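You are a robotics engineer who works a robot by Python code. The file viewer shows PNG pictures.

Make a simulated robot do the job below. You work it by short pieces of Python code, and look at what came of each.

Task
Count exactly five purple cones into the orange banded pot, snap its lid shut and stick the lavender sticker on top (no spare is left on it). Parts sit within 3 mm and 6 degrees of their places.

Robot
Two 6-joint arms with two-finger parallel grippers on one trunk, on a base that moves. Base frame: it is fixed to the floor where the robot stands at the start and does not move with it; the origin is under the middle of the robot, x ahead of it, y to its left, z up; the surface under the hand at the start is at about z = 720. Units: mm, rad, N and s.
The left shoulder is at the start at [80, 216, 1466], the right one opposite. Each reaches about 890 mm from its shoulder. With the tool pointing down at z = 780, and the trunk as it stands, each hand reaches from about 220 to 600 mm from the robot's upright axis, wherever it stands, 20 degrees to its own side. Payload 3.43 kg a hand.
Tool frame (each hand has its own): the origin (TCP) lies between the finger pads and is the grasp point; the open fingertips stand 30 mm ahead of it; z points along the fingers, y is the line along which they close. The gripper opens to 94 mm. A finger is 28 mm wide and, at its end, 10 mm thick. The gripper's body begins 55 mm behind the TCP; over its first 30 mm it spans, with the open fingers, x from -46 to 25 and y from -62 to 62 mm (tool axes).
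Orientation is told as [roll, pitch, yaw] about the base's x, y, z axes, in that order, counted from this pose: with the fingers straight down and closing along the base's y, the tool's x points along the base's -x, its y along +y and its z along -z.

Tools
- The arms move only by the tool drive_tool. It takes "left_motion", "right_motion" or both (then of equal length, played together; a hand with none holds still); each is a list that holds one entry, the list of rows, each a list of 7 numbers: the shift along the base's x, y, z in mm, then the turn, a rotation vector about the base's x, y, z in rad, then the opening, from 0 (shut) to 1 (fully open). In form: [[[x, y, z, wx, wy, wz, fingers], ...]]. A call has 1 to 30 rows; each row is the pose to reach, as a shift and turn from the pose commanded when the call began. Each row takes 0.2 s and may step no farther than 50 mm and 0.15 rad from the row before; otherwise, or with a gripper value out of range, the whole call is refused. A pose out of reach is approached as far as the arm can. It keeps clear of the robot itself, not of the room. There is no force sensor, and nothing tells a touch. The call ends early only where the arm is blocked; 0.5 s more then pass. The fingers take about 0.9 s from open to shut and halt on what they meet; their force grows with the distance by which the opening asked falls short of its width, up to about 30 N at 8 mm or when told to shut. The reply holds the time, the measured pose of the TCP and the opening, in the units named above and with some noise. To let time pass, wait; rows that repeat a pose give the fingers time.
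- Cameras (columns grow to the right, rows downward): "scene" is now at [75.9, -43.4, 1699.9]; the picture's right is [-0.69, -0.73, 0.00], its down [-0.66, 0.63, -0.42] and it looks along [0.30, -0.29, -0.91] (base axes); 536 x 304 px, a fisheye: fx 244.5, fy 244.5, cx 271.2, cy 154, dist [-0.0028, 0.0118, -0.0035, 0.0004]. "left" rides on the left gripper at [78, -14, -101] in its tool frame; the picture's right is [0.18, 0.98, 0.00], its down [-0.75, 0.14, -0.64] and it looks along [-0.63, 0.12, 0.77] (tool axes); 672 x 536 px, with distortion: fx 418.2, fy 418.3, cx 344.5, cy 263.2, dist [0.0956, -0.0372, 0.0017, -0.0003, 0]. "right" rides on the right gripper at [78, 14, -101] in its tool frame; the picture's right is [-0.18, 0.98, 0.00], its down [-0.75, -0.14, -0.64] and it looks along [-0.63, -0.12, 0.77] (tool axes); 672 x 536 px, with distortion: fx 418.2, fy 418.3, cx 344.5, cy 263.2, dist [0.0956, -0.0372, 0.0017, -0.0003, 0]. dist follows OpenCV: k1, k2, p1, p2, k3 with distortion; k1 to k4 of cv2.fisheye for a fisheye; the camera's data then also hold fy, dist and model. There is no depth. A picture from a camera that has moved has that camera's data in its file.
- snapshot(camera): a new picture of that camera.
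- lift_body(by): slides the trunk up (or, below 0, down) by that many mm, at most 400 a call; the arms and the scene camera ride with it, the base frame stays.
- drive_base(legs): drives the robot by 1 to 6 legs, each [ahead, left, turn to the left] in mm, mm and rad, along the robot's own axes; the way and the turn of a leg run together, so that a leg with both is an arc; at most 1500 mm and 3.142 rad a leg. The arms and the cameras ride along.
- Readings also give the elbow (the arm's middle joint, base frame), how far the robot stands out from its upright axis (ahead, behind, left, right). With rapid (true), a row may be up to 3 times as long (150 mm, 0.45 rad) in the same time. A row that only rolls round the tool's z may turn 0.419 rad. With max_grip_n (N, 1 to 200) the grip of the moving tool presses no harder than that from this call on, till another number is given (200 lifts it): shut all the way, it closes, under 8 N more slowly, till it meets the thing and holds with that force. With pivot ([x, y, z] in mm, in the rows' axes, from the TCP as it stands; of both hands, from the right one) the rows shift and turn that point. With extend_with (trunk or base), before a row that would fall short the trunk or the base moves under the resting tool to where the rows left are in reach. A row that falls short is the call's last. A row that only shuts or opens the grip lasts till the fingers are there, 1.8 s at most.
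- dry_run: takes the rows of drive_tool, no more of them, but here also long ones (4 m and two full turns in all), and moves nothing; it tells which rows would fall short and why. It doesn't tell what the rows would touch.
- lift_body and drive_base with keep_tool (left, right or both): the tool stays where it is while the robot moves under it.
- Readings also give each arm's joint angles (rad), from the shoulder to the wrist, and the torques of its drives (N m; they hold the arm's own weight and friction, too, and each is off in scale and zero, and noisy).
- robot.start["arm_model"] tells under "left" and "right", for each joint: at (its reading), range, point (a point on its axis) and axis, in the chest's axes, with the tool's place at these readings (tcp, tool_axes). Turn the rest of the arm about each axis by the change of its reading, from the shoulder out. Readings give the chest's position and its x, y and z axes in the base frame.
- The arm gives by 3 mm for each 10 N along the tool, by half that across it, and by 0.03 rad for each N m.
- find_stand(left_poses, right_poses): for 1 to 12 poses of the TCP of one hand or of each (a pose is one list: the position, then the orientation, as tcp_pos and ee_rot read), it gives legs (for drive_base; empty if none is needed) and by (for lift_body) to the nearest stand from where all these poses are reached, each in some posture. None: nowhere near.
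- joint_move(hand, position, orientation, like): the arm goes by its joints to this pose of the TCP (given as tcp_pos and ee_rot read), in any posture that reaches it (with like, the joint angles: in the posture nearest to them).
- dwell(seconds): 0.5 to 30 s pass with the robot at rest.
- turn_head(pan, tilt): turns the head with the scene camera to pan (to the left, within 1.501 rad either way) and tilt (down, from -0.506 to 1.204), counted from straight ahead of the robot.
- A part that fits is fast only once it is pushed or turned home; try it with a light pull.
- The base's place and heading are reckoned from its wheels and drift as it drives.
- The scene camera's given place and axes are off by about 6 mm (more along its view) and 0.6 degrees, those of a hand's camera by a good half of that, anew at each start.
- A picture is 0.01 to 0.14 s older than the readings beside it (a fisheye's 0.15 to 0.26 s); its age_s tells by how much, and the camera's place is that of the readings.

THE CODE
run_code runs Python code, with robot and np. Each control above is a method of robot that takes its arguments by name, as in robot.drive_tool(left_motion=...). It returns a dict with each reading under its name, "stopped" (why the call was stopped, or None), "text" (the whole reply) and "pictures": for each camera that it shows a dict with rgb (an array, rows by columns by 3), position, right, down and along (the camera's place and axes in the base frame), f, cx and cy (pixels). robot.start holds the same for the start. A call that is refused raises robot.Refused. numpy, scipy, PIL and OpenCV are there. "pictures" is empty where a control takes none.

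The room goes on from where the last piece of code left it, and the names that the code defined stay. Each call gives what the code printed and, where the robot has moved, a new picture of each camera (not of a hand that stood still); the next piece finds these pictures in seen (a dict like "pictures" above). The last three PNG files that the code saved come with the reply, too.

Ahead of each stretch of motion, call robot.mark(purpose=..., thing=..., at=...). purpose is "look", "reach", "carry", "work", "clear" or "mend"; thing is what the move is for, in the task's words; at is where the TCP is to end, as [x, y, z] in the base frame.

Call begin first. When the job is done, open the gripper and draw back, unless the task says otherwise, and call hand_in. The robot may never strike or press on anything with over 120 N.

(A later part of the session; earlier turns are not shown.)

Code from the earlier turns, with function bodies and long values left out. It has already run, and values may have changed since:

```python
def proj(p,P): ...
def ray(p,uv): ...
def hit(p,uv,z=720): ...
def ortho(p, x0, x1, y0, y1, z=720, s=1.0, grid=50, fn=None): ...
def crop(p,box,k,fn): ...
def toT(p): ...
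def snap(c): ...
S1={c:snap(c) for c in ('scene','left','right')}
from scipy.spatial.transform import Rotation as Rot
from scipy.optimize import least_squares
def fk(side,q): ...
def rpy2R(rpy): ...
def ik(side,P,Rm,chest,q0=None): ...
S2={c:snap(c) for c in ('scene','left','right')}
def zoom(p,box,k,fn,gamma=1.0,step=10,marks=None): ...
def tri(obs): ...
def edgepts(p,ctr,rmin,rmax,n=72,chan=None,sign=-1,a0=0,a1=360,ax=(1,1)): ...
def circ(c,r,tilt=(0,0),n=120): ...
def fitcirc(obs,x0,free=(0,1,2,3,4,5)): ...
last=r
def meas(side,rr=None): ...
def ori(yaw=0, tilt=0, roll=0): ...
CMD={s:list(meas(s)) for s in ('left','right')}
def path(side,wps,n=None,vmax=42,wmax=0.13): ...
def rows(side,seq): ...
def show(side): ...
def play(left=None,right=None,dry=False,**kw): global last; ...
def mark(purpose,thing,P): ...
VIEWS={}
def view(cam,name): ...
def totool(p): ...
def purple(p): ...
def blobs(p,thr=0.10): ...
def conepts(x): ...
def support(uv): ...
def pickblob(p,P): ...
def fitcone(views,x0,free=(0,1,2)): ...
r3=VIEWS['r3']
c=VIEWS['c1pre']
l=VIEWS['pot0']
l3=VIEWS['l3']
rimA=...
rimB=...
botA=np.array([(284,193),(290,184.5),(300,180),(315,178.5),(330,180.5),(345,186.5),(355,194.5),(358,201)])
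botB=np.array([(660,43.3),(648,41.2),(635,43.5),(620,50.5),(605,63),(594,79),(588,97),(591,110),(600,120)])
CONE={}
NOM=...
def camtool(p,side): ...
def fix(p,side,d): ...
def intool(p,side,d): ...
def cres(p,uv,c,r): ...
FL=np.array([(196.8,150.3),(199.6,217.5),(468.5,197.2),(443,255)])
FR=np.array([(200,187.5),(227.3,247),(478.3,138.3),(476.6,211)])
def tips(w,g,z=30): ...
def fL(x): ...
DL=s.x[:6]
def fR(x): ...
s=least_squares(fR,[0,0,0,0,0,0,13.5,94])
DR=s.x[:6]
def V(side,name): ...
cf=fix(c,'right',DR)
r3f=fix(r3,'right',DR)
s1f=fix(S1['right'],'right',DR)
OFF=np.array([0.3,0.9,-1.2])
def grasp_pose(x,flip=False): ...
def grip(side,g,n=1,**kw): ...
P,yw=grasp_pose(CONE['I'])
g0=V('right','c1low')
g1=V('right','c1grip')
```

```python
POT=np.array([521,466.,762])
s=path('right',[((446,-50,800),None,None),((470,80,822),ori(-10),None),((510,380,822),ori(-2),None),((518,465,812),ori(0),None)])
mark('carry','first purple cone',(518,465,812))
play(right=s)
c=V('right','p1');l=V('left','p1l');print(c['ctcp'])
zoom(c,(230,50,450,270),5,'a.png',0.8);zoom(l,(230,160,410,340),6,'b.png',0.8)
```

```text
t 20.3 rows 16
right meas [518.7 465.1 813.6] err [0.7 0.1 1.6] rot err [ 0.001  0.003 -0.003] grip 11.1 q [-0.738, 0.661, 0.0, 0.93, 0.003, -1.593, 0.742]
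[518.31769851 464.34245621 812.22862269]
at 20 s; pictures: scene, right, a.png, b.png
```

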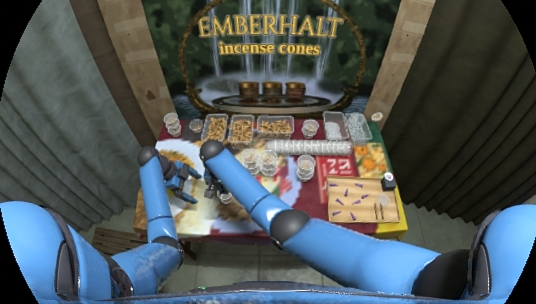

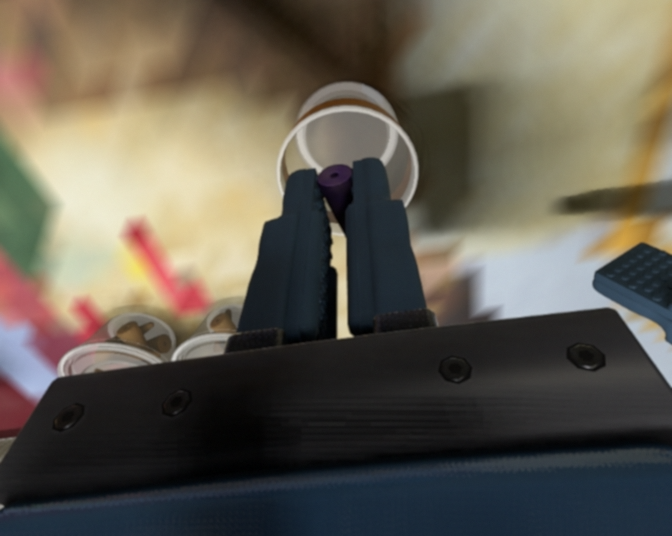

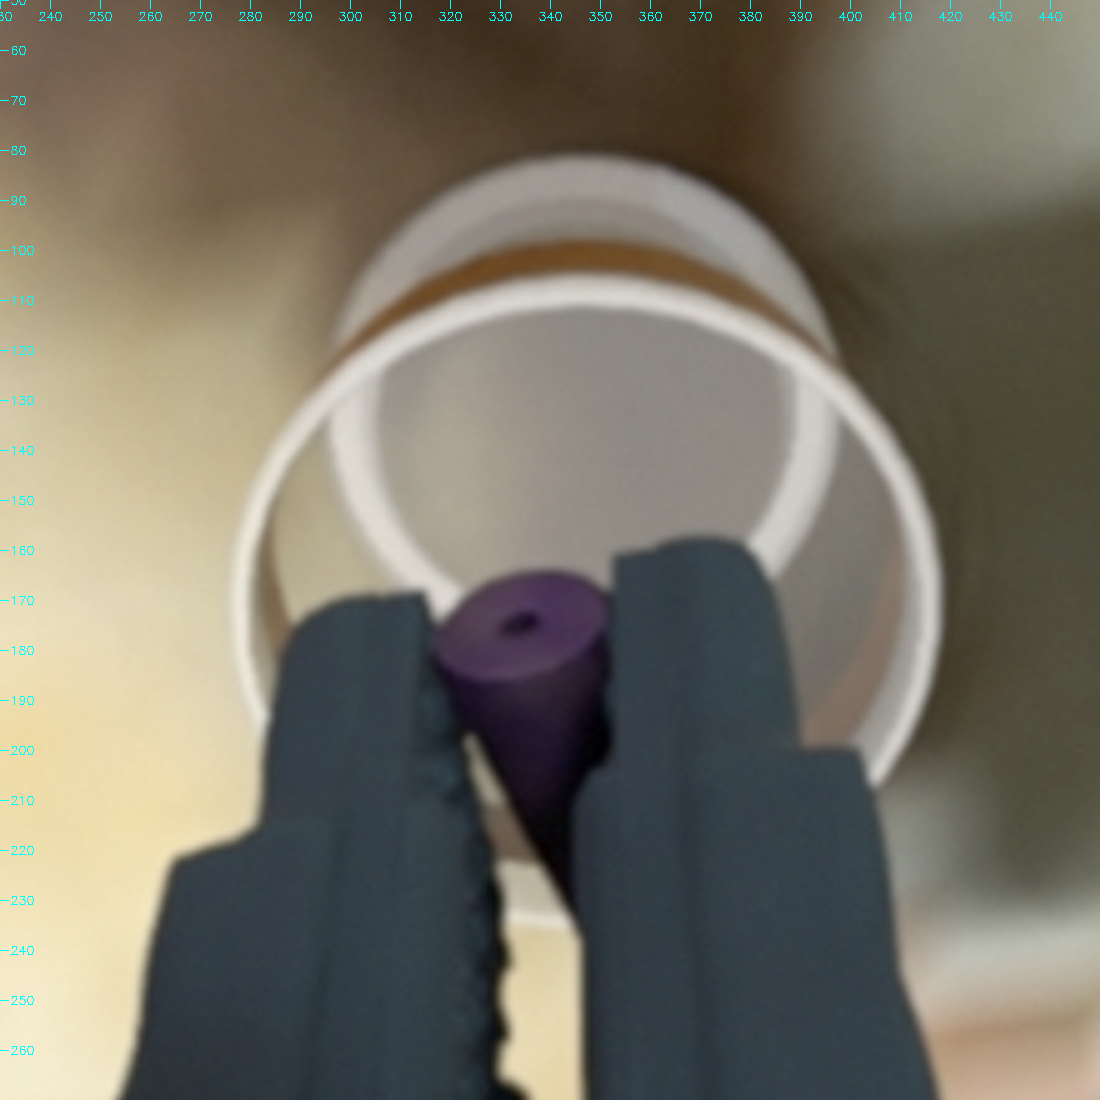

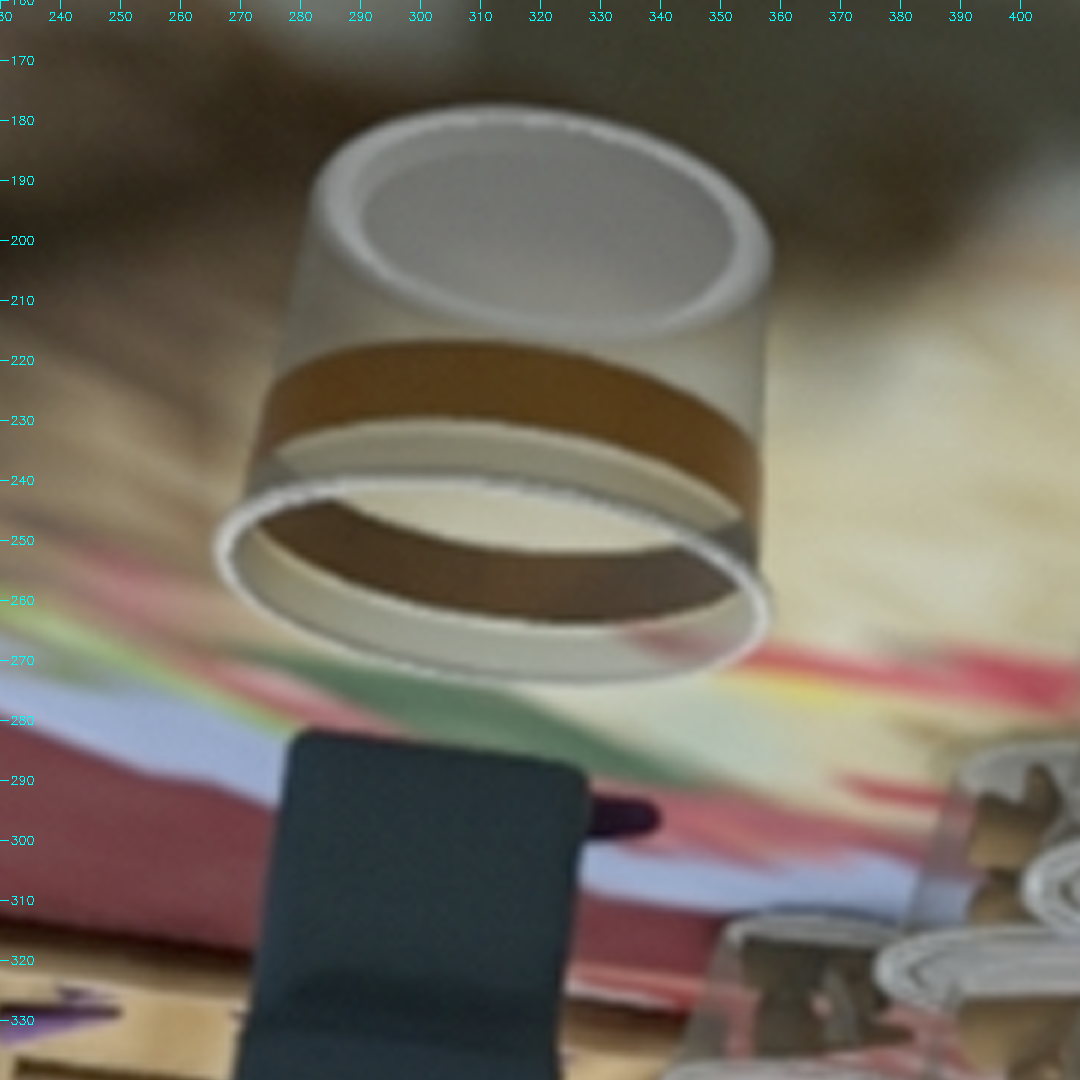

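```python
rimC=np.array([(278,172),(280,157),(286,142),(296,129),(310,118),(328,110.5),(347,108),(365,110.3),(382,117.3),(397,128.5),(409,143.5),(415,158),(416.3,172),(413.5,189),(406,203),(281.5,189),(338,233.5)])
botC=np.array([(347,81),(330,84),(315,93),(303,106),(365,84),(380,93),(391,106)])
for z in (758,760,762,764): print(z,fitcirc([(c,rimC)],[521,466,z,27.7,0,0],free=(0,1,3)))
for z in (718,720,722): print(z,fitcirc([(c,botC)],[521,466,z,24,0,0],free=(0,1,3)))
# right finger as the left camera sees it
t=c['ctcp'];R=c['cR']
pts=np.array([[13.5,15.5,30],[-13.5,15.5,30],[13.5,15.5,5],[-13.5,15.5,5]])@R.T+t
print(proj(l,pts).round(1))
def hitv(p,uv,v):
    d=ray(p,uv);o=p['position'];return o+d*((v-o[1])/d[:,1:2])
print(hitv(l,[(278.3,281),(328.8,287.5),(273,310),(325,315)],480).round(1),pts.round(1))
rimD=rimA+np.array([-0.3,0.2])
print(fitcirc([(l,rimD)],[521,466,762,27.7,0,0],free=(0,1,2)))
```

```text
758 (array([523.20105074, 465.84710594, 758.        ,  27.96870024,   0.        ,   0.        ]), np.float64(0.0847681209191542))
760 (array([522.14433032, 466.03274132, 760.        ,  27.60582608,   0.        ,   0.        ]), np.float64(0.0835464823969474))
762 (array([521.0876098 , 466.2183764 , 762.        ,  27.24295571,   0.        ,   0.        ]), np.float64(0.0823283894075324))
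764 (array([520.03088915, 466.40401117, 764.        ,  26.88008914,   0.        ,   0.        ]), np.float64(0.08111384542689493))
718 (array([521.92856597, 466.28701505, 718.        ,  24.06730892,   0.        ,   0.        ]), np.float64(0.03744331388943323))
720 (array([521.10265915, 466.42997049, 720.        ,  23.81944469,   0.        ,   0.        ]), np.float64(0.03707009101180958))
722 (array([520.27675101, 466.57292316, 722.        ,  23.57158128,   0.        ,   0.        ]), np.float64(0.03669650965742832))
[[282.7 280.2]
 [330.1 287. ]
 [275.8 324.2]
 [325.3 330.5]]
[[502.5 480.  783.1]
 [531.1 480.  782.7]
 [502.2 480.  799.8]
 [530.7 480.  798.8]] [[504.8 480.  782.3]
 [531.8 479.9 782.2]
 [504.9 479.9 807.3]
 [531.9 479.8 807.2]]
(array([520.46164723, 461.81646726, 760.09845173,  27.7       ,   0.        ,   0.        ]), np.float64(0.20163256169949761))
at 20 s; pictures: none, as the robot has not moved
```

```python
POT=np.array([521.5,466.3,762])
DROP=np.array([520.8,467.0,781])
mark('carry','first purple cone',DROP)
play(right=path('right',[(DROP,None,None,2)]))
a=V('right','d1');print(a['ctcp'])
mark('clear','first purple cone',DROP)
grip('right',16.5)
b=V('right','d1b');l=V('left','d1l')
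zoom(b,(230,50,450,270),4,'a.png',0.7);zoom(l,(230,160,410,340),5,'b.png',0.8)
```

```text
t 21.6 rows 4
right meas [519.9 465.  781.6] err [-0.9 -2.   0.6] rot err [ 0.001  0.003 -0.003] grip 11.1 q [-0.737, 0.702, 0.0, 0.757, 0.003, -1.461, 0.74]
[521.57862905 466.09764669 780.70657639]
t 22.4 rows 1
right meas [520.  465.1 781.3] err [-0.8 -1.9  0.3] rot err [ 0.001  0.005 -0.003] grip 16.2 q [-0.737, 0.703, 0.0, 0.754, 0.003, -1.457, 0.74]
at 22 s; pictures: scene, right, a.png, b.png
```

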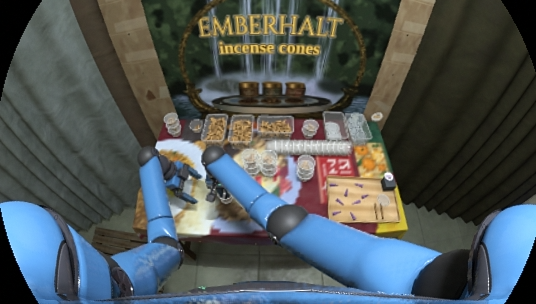

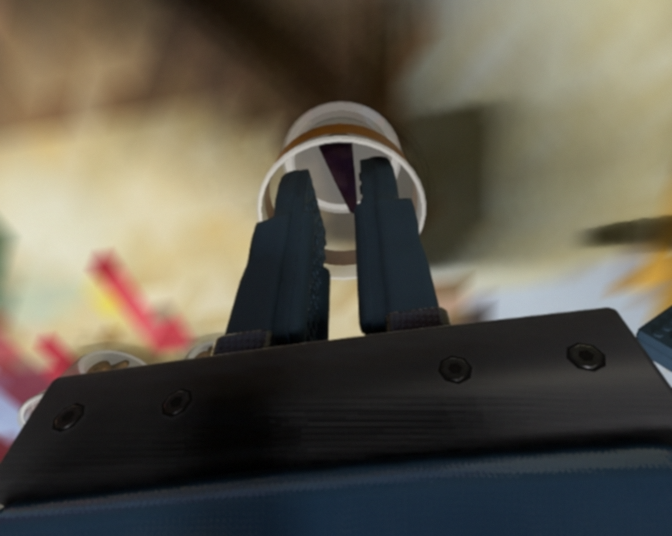

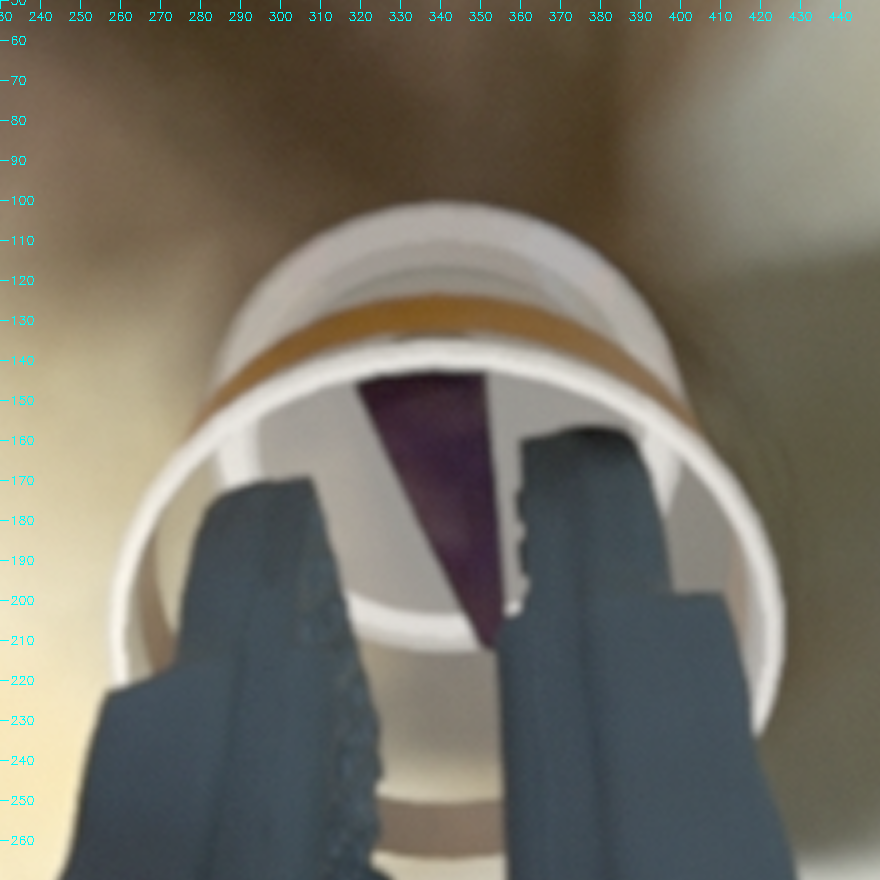

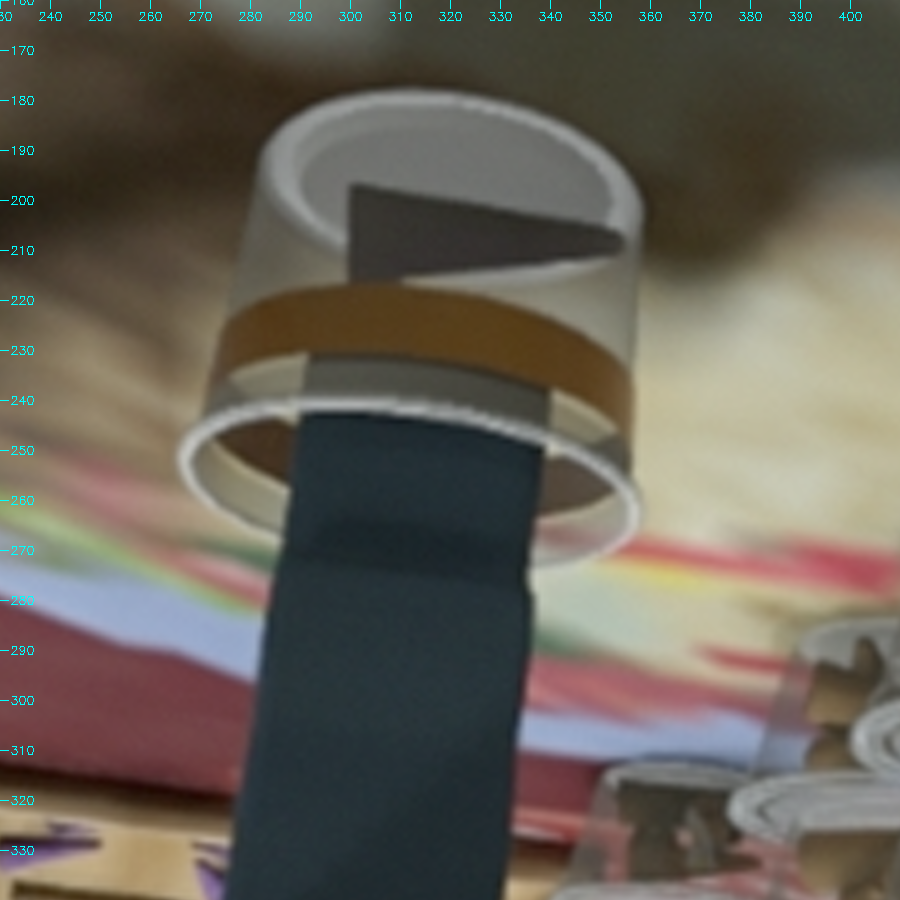

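```python
DROP=np.array([520.2,467.0,781])
def fetch(key,flip,name):
    P,yw=grasp_pose(CONE[key],flip);yw=(yw+180)%360-180;P=P-np.array([0,0.6,-0.8])
    here=CMD['right'][0]
    s=path('right',[(here+[0,0,29],None,None,1.3),((515,410,824),ori(yw*0.1),None,1.6),(P+[0,70,62],ori(yw*0.92),24),(P+[0,0,26],ori(yw),24,2.0),(P,ori(yw),24,1.6)])
    mark('reach',name,P)
    play(right=s)
    g0=V('right',key+'low')
    t=g0['ctcp'];print('ctcp',t.round(1),'want',grasp_pose(CONE[key],flip)[0].round(1))
    zoom(g0,(260,110,440,290),4,'a.png',0.6)
    return g0
g0=fetch('F',True,'second purple cone')
```

```text
t 26.2 rows 16
right meas [501.1  31.8 755. ] err [-0.8  0.9  0.2] rot err [-0.001 -0.002 -0.   ] grip 23.4 q [0.122, 0.143, 0.0, 1.552, 0.0, -1.691, -1.03]
ctcp [500.7  30.1 754.3] want [501.9  31.4 754. ]
at 26 s; pictures: scene, right, a.png
```

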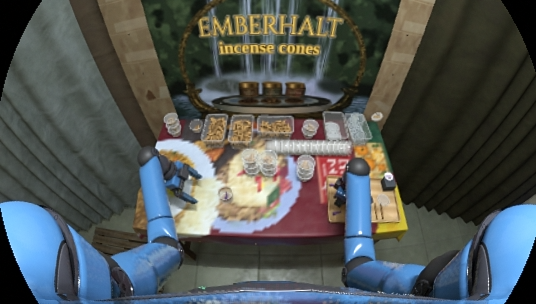

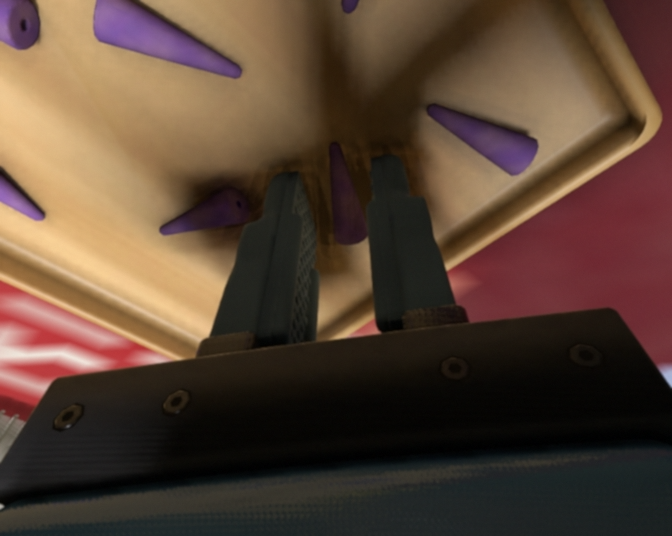

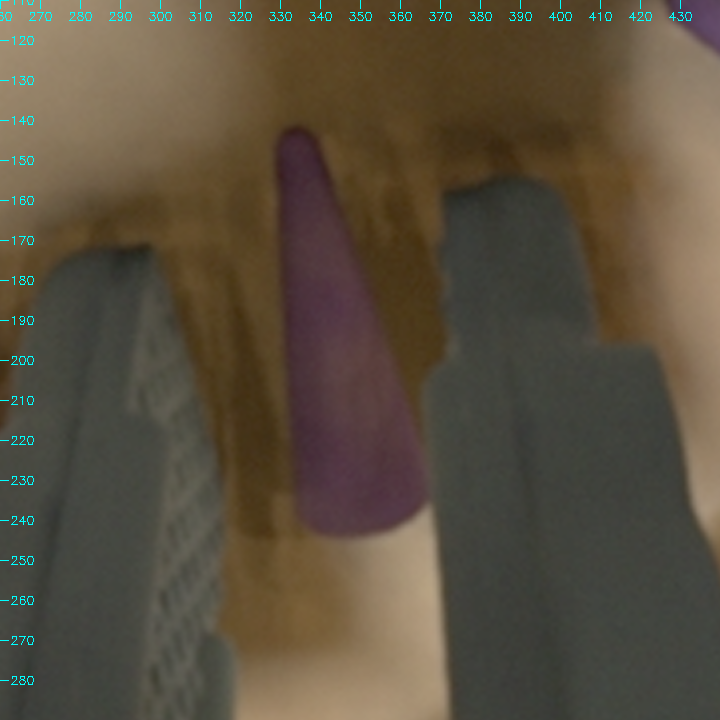

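```python
def deliver(name,yaw=0,dP=(0,0,0)):
    grip('right',0,max_grip_n=10)
    w=last['right_gripper_width']
    if not 7<w<13.5: print('odd width',w);return
    here=CMD['right'][0];y0=np.degrees(np.arctan2(-CMD['right'][1][1,0],-CMD['right'][1][0,0]))
    D=DROP+np.array(dP)
    s=path('right',[(here+[0,1,26],None,None,1.2),(here+[2,70,64],ori(y0*0.92+yaw*0.08),None,1.6),((515,410,824),ori(yaw*0.92+y0*0.08),None),(np.r_[D[:2],808],ori(yaw),None,2.2),(D,ori(yaw),None,2.0)])
    mark('carry',name,D)
    play(right=s)
    a=V('right',name+'in');print('ctcp',a['ctcp'].round(1))
    if not 7<last['right_gripper_width']<13.5: print('lost?');return
    mark('clear',name,D)
    grip('right',16.5)
    b=V('right',name+'out');l=V('left',name+'outl')
    zoom(b,(230,70,450,290),4,'a.png',0.7);zoom(l,(240,160,390,300),5,'b.png',0.7)
deliver('second purple cone',0,(0.5,0,0))
```

```text
t 27.5 rows 1
right meas [500.5  31.9 754.6] err [-1.4  1.  -0.2] rot err [-0.001 -0.002 -0.   ] grip 11.2 q [0.122, 0.143, 0.0, 1.552, -0.002, -1.691, -1.03]
t 31.3 rows 17
right meas [520.1 466.8 780.8] err [-0.6 -0.2 -0.2] rot err [-0.003 -0.002  0.003] grip 11.1 q [-0.74, 0.698, 0.0, 0.763, -0.003, -1.461, 0.737]
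ctcp [519.2 466.9 779.8]
t 32.1 rows 1
right meas [520.3 466.7 780.8] err [-0.4 -0.3 -0.2] rot err [-0.003 -0.002  0.003] grip 16.2 q [-0.74, 0.7, 0.0, 0.761, -0.003, -1.461, 0.737]
at 32 s; pictures: scene, right, a.png, b.png
```

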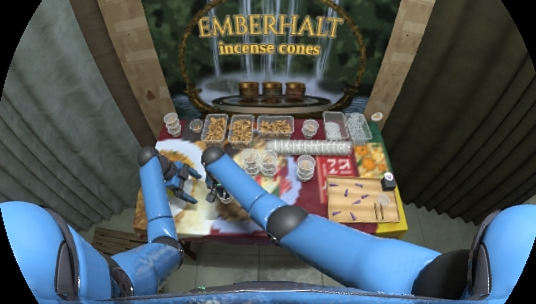

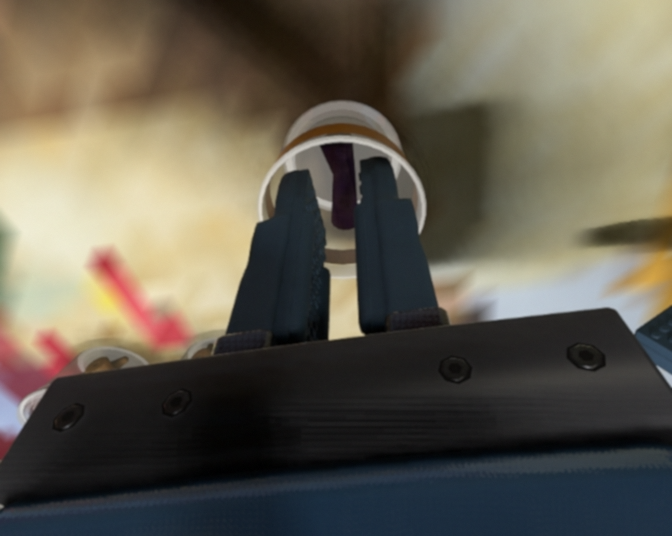

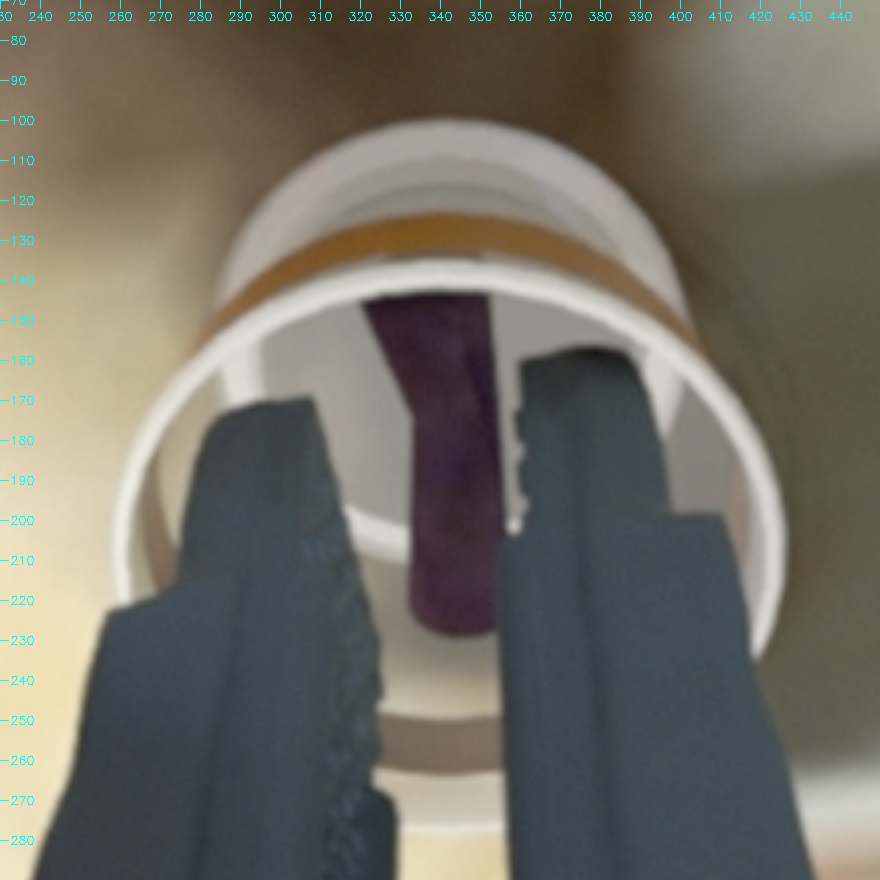

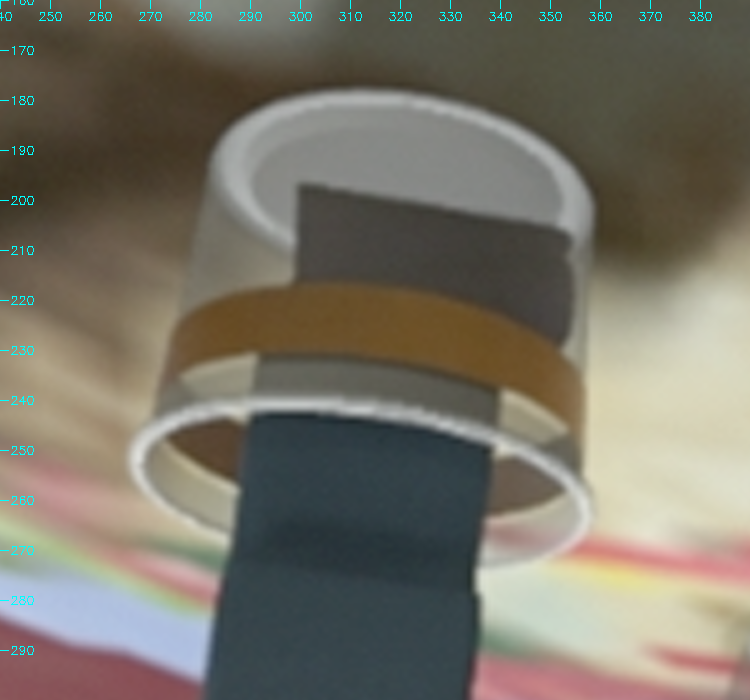

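```python
gF=VIEWS['Flow']
x,res=fitcone([gF],[500,-52,1.92,722,5.7,32.7,1.5]);CONE['E']=x;print('E',x.round(2),np.degrees(x[2]),res)
x,res=fitcone([r3f],[500,-52,1.92,722,5.7,32.7,1.5]);print('E',x.round(2),np.degrees(x[2]),res)
x,res=fitcone([s1f],[568,-78,1.25,722,5.7,32.7,1.5]);CONE['B']=x;print('B',x.round(2),np.degrees(x[2]),res)
x,res=fitcone([gF],[450,58,-1.35,722,5.7,32.7,1.5]);CONE['G']=x;print('G',x.round(2),np.degrees(x[2]),res)
g0=fetch('C',False,'third purple cone')
```

```text
E [499.49 -51.55   1.88 722.     5.7   32.7    1.5 ] 107.95075085168408 2.58
E [499.21 -52.44   1.87 722.     5.7   32.7    1.5 ] 107.1152724929434 0.7
B [565.82 -76.8    1.13 722.     5.7   32.7    1.5 ] 64.47485529449925 1.41
G [449.37  62.34  -1.28 722.     5.7   32.7    1.5 ] -73.25159719763334 0.92
t 36.8 rows 17
right meas [538.2  -3.1 755.6] err [0.3 0.2 0.8] rot err [ 0.002 -0.001 -0.001] grip 23.8 q [0.188, 0.26, 0.0, 1.396, 0.002, -1.656, 0.222]
ctcp [537.5  -2.5 755.7] want [537.8  -2.7 754. ]
at 37 s; pictures: scene, right, a.png
```

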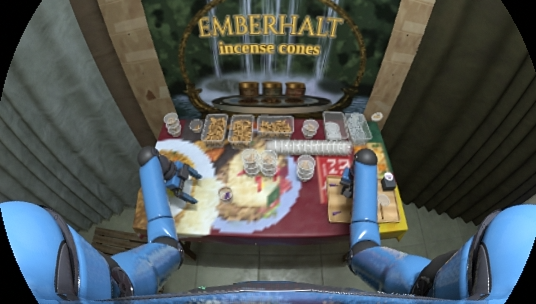

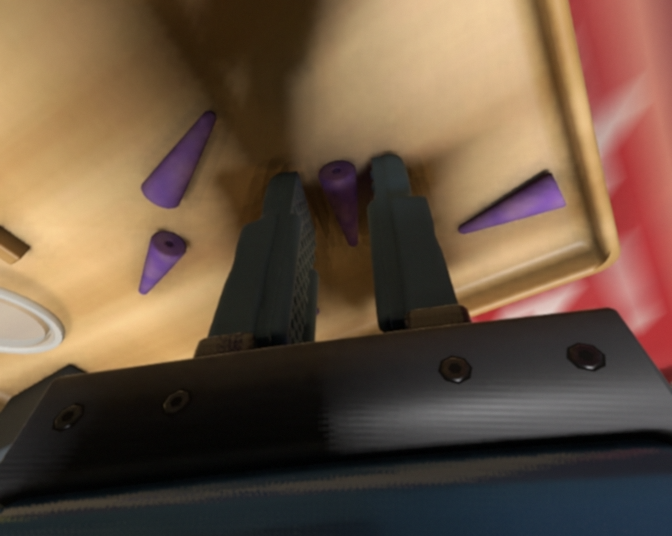

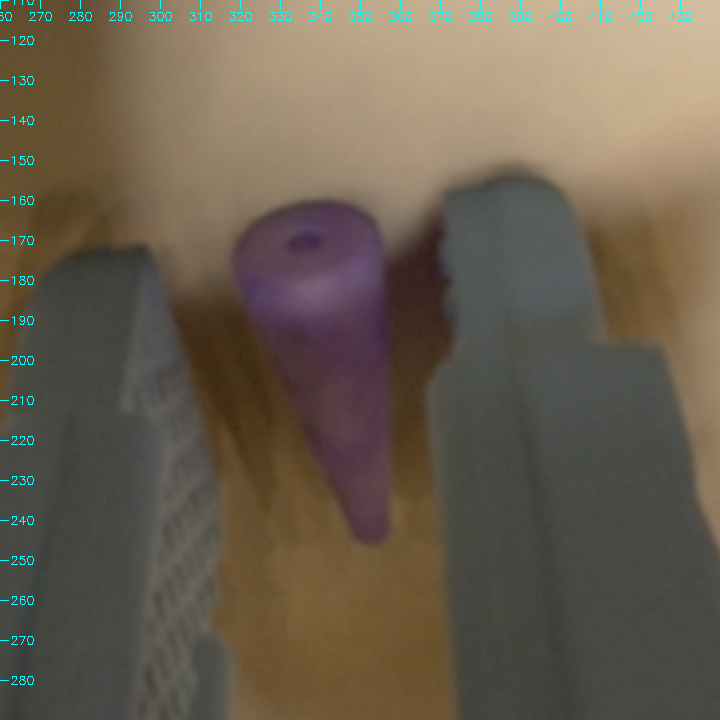

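```python
deliver('third purple cone',0,(-2.5,9.5,14))
```

```text
t 38.4 rows 1
right meas [538.7  -2.9 755.9] err [0.8 0.3 1.1] rot err [ 0.003  0.001 -0.001] grip 11.2 q [0.187, 0.264, 0.0, 1.395, 0.002, -1.658, 0.223]
t 42.5 rows 18
right meas [517.4 477.9 795. ] err [-0.3  1.4  0. ] rot err [-0.006  0.003 -0.002] grip 11.2 q [-0.756, 0.717, 0.0, 0.775, -0.002, -1.497, 0.756]
ctcp [519.2 476.3 795.5]
t 43.0 rows 1
right meas [517.6 477.9 794.6] err [-0.1  1.4 -0.4] rot err [-0.006  0.003 -0.002] grip 16.2 q [-0.756, 0.719, 0.0, 0.77, -0.002, -1.496, 0.756]
at 43 s; pictures: scene, right, a.png, b.png
```

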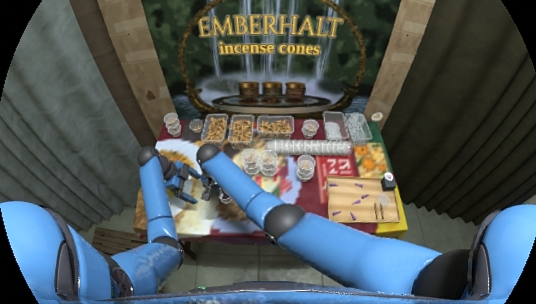

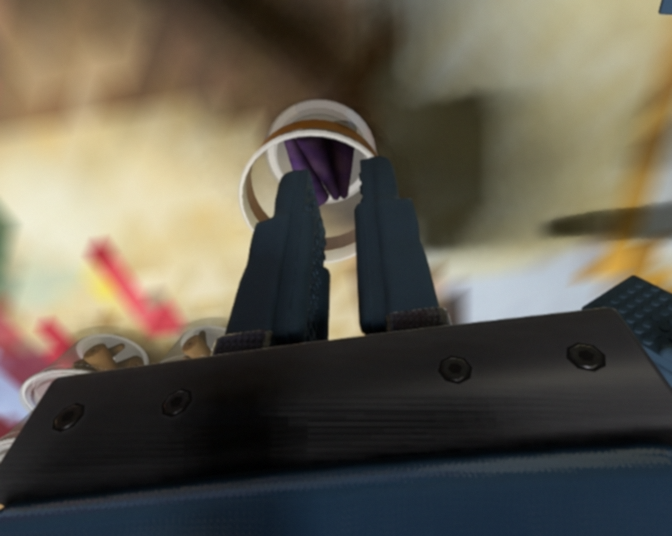

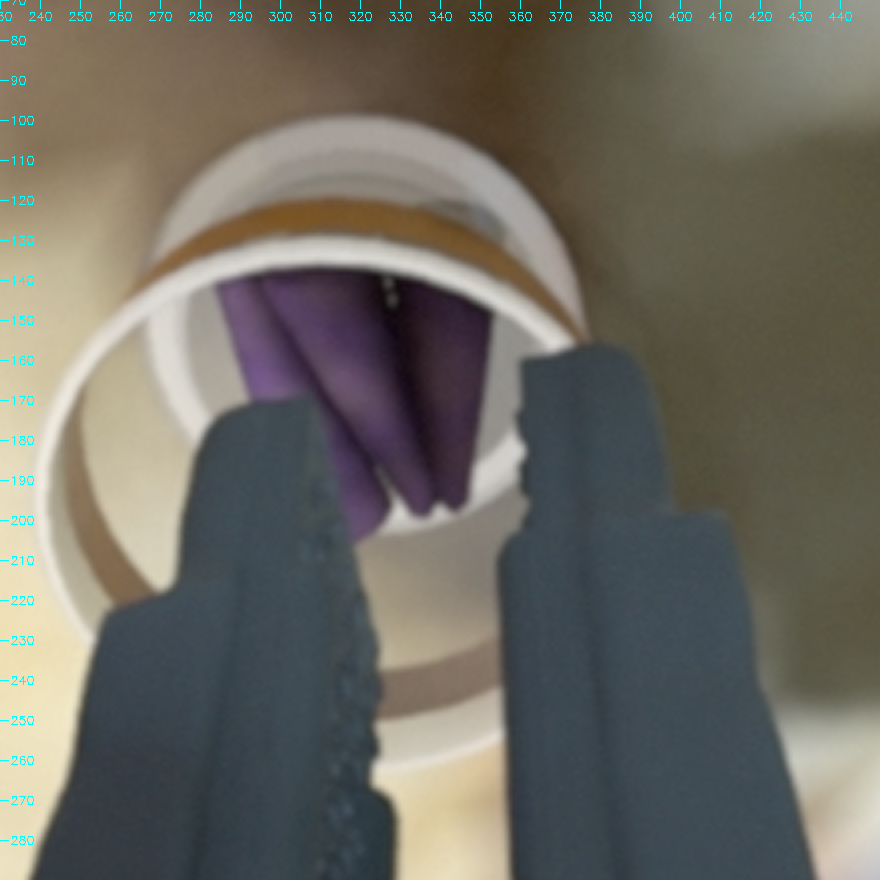

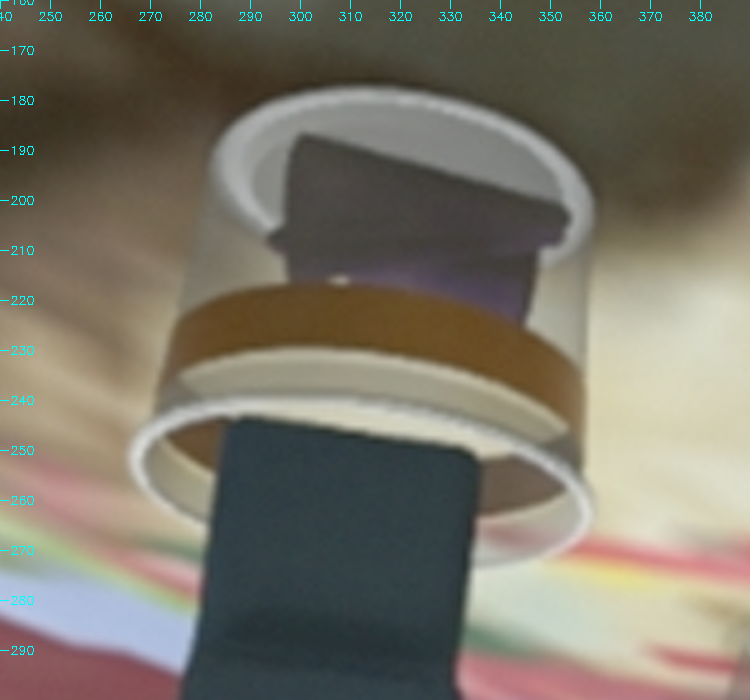

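```python
gC=VIEWS['Clow']
x,res=fitcone([gC],[499.3,-52,1.87,722,5.7,32.7,1.5]);print('E',x.round(2),np.degrees(x[2]),res)
x,res=fitcone([gC],[516,-67,-1.19,722,5.7,32.7,1.5]);print('D',x.round(2),np.degrees(x[2]),res)
CONE['E']=np.array([499.4,-52,np.radians(107.3),722,5.7,32.7,1.5])
def fetch(key,flip,name):
    P,yw=grasp_pose(CONE[key],flip);yw=(yw+180)%360-180;P=P-np.array([0,0.4,-0.2])
    here=CMD['right'][0]
    w=[(np.r_[here[:2],810],None,None,1.3)] if here[2]<790 else [(here+[0,-3,14],None,None,0.9)]
    s=path('right',w+[((515,410,824),ori(yw*0.1),None,1.6),(P+[0,70,62],ori(yw*0.92),24),(P+[0,0,26],ori(yw),24,2.0),(P,ori(yw),24,1.6)])
    mark('reach',name,P)
    play(right=s)
    g0=V('right',key+'low')
    t=g0['ctcp'];print('ctcp',t.round(1),'want',grasp_pose(CONE[key],flip)[0].round(1))
    zoom(g0,(260,110,440,290),4,'a.png',0.6)
    return g0
g0=fetch('E',True,'fourth purple cone')
```

```text
E [500.44 -52.53   1.87 722.     5.7   32.7    1.5 ] 106.88650628933696 1.07
D [516.92 -67.83  -1.2  722.     5.7   32.7    1.5 ] -68.7156068190088 0.72
t 47.0 rows 18
right meas [496.2 -40.5 753.6] err [ 0.5 -0.  -0.6] rot err [ 0.001  0.003 -0.   ] grip 23.2 q [0.295, 0.171, 0.0, 1.513, 0.002, -1.686, 0.974]
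ctcp [496.8 -41.4 754.1] want [495.7 -40.1 754. ]
at 47 s; pictures: scene, right, a.png
```

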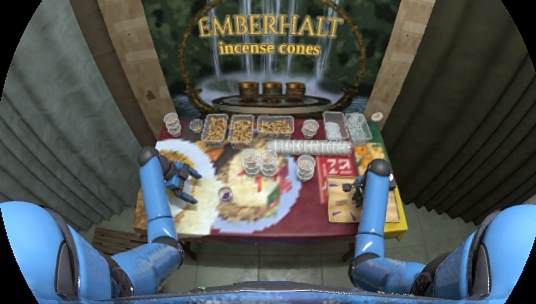

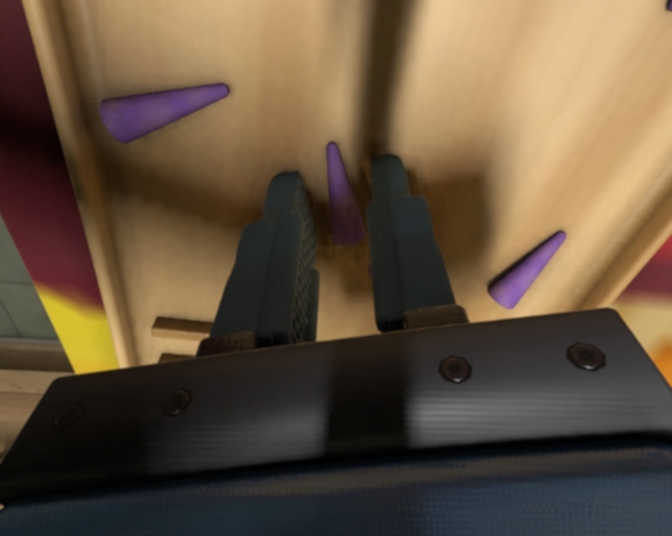

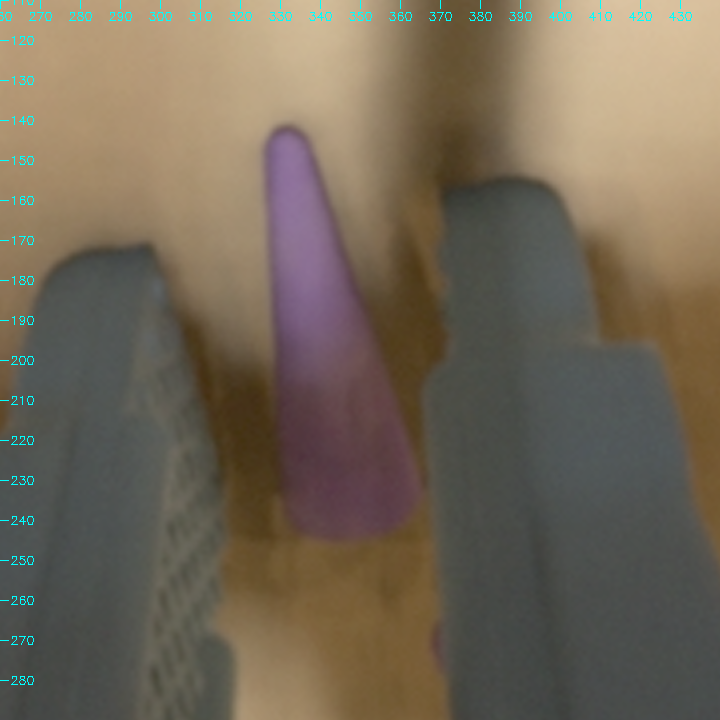

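```python
deliver('fourth purple cone',0,(0.8,1.5,3))
```

```text
t 48.4 rows 1
right meas [495.3 -38.8 754.3] err [-0.3  1.7  0.1] rot err [ 0.001  0.003 -0.   ] grip 11.1 q [0.291, 0.169, 0.0, 1.517, 0.0, -1.688, 0.976]
t 52.7 rows 19
right meas [521.7 469.  785.2] err [0.7 0.5 1.2] rot err [-0.002 -0.     0.001] grip 11.1 q [-0.742, 0.705, 0.0, 0.759, -0.003, -1.47, 0.74]
ctcp [520.9 469.  783.9]
t 53.4 rows 1
right meas [520.5 469.  785. ] err [-0.5  0.5  1. ] rot err [-0.002 -0.     0.001] grip 16.0 q [-0.742, 0.707, 0.0, 0.763, -0.003, -1.471, 0.74]
at 53 s; pictures: scene, right, a.png, b.png
```

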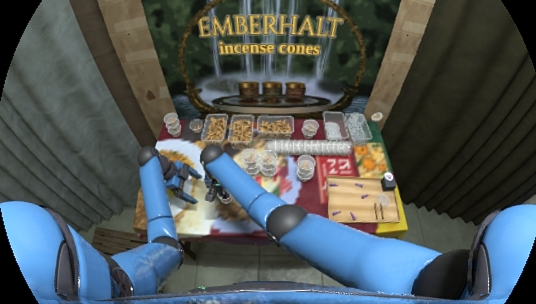

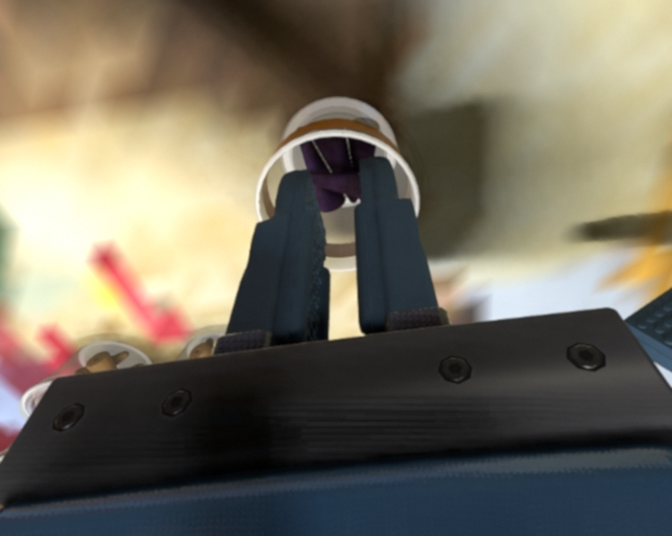

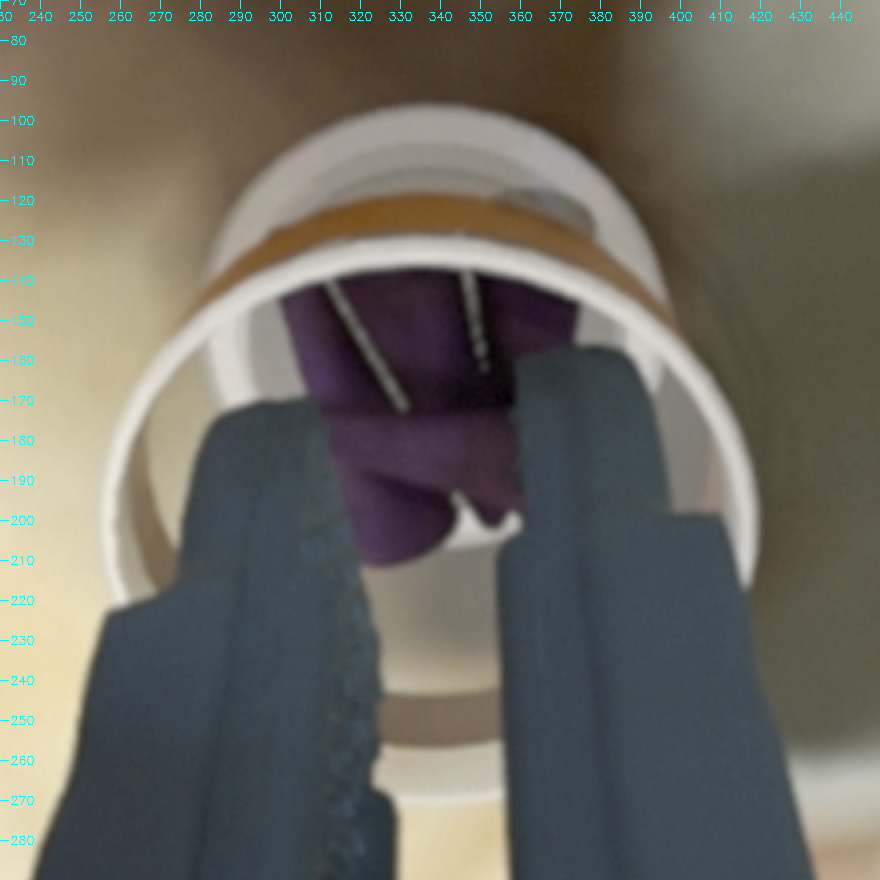

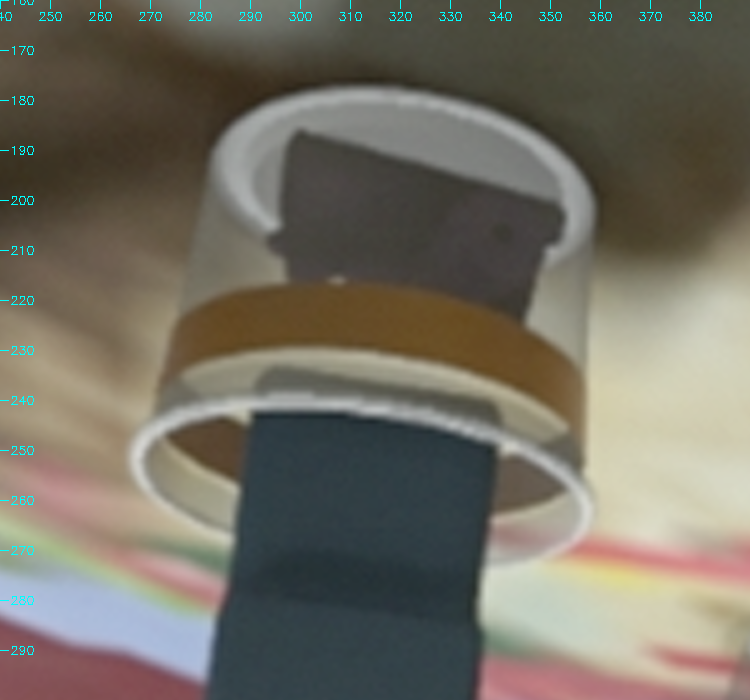

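```python
CONE['D']=np.array([516.4,-67.5,np.radians(-68.5),722,5.7,32.7,1.5])
g0=fetch('D',False,'fifth purple cone')
```

```text
t 57.6 rows 19
right meas [522.8 -78.9 755.4] err [1.8 0.6 1.2] rot err [-0.002  0.005  0.004] grip 24.4 q [0.358, 0.278, 0.0, 1.368, -0.003, -1.651, 0.834]
ctcp [521.1 -80.5 754.4] want [521.  -79.1 754. ]
at 58 s; pictures: scene, right, a.png
```

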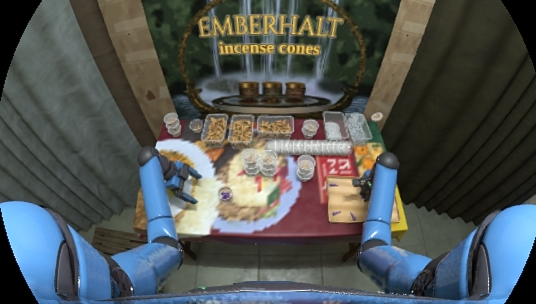

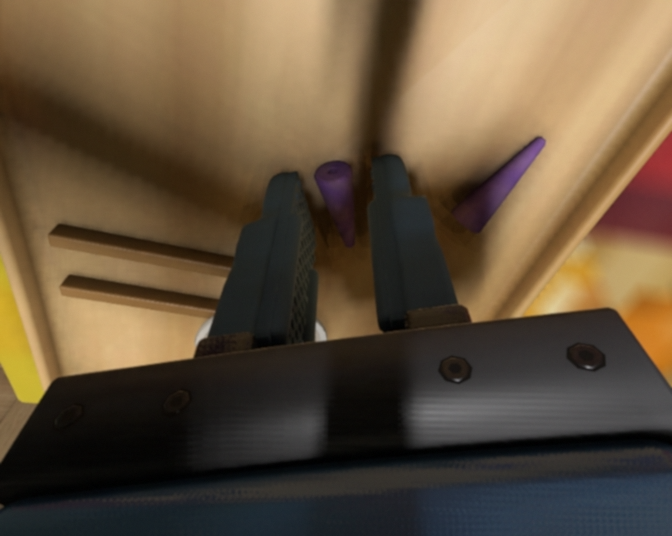

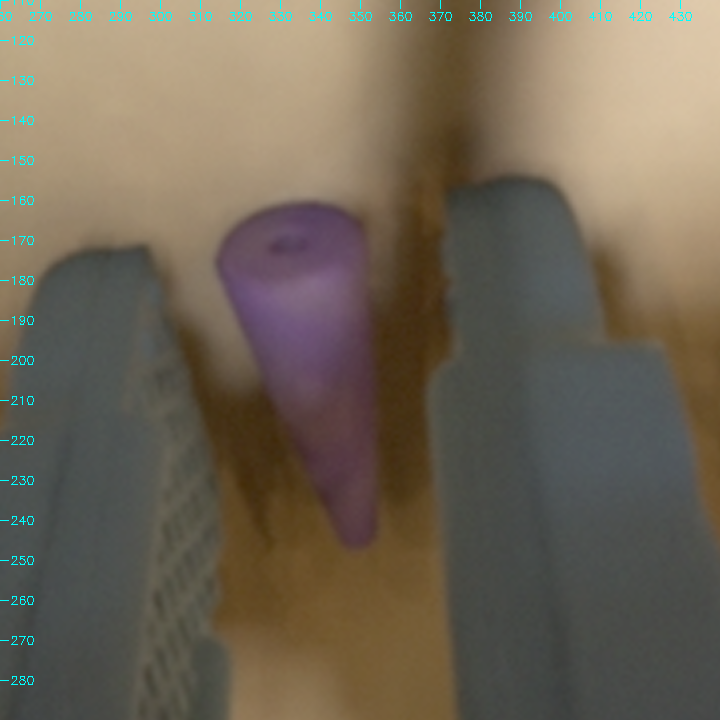

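```python
deliver('fifth purple cone',0,(-0.8,-2,4))
```

```text
t 59.2 rows 1
right meas [522.9 -79.  755.1] err [1.9 0.6 0.9] rot err [0.001 0.007 0.003] grip 11.2 q [0.358, 0.279, 0.0, 1.365, -0.003, -1.649, 0.833]
t 63.6 rows 20
right meas [520.  465.8 785.5] err [0.6 0.8 0.5] rot err [-0.001  0.004  0.002] grip 11.2 q [-0.737, 0.691, 0.0, 0.791, 0.003, -1.484, 0.735]
ctcp [520.1 464.6 785.1]
t 64.2 rows 1
right meas [520.1 465.6 785.1] err [0.7 0.6 0.1] rot err [-0.001  0.006  0.002] grip 16.7 q [-0.737, 0.693, 0.0, 0.787, 0.003, -1.482, 0.735]
at 64 s; pictures: scene, right, a.png, b.png
```

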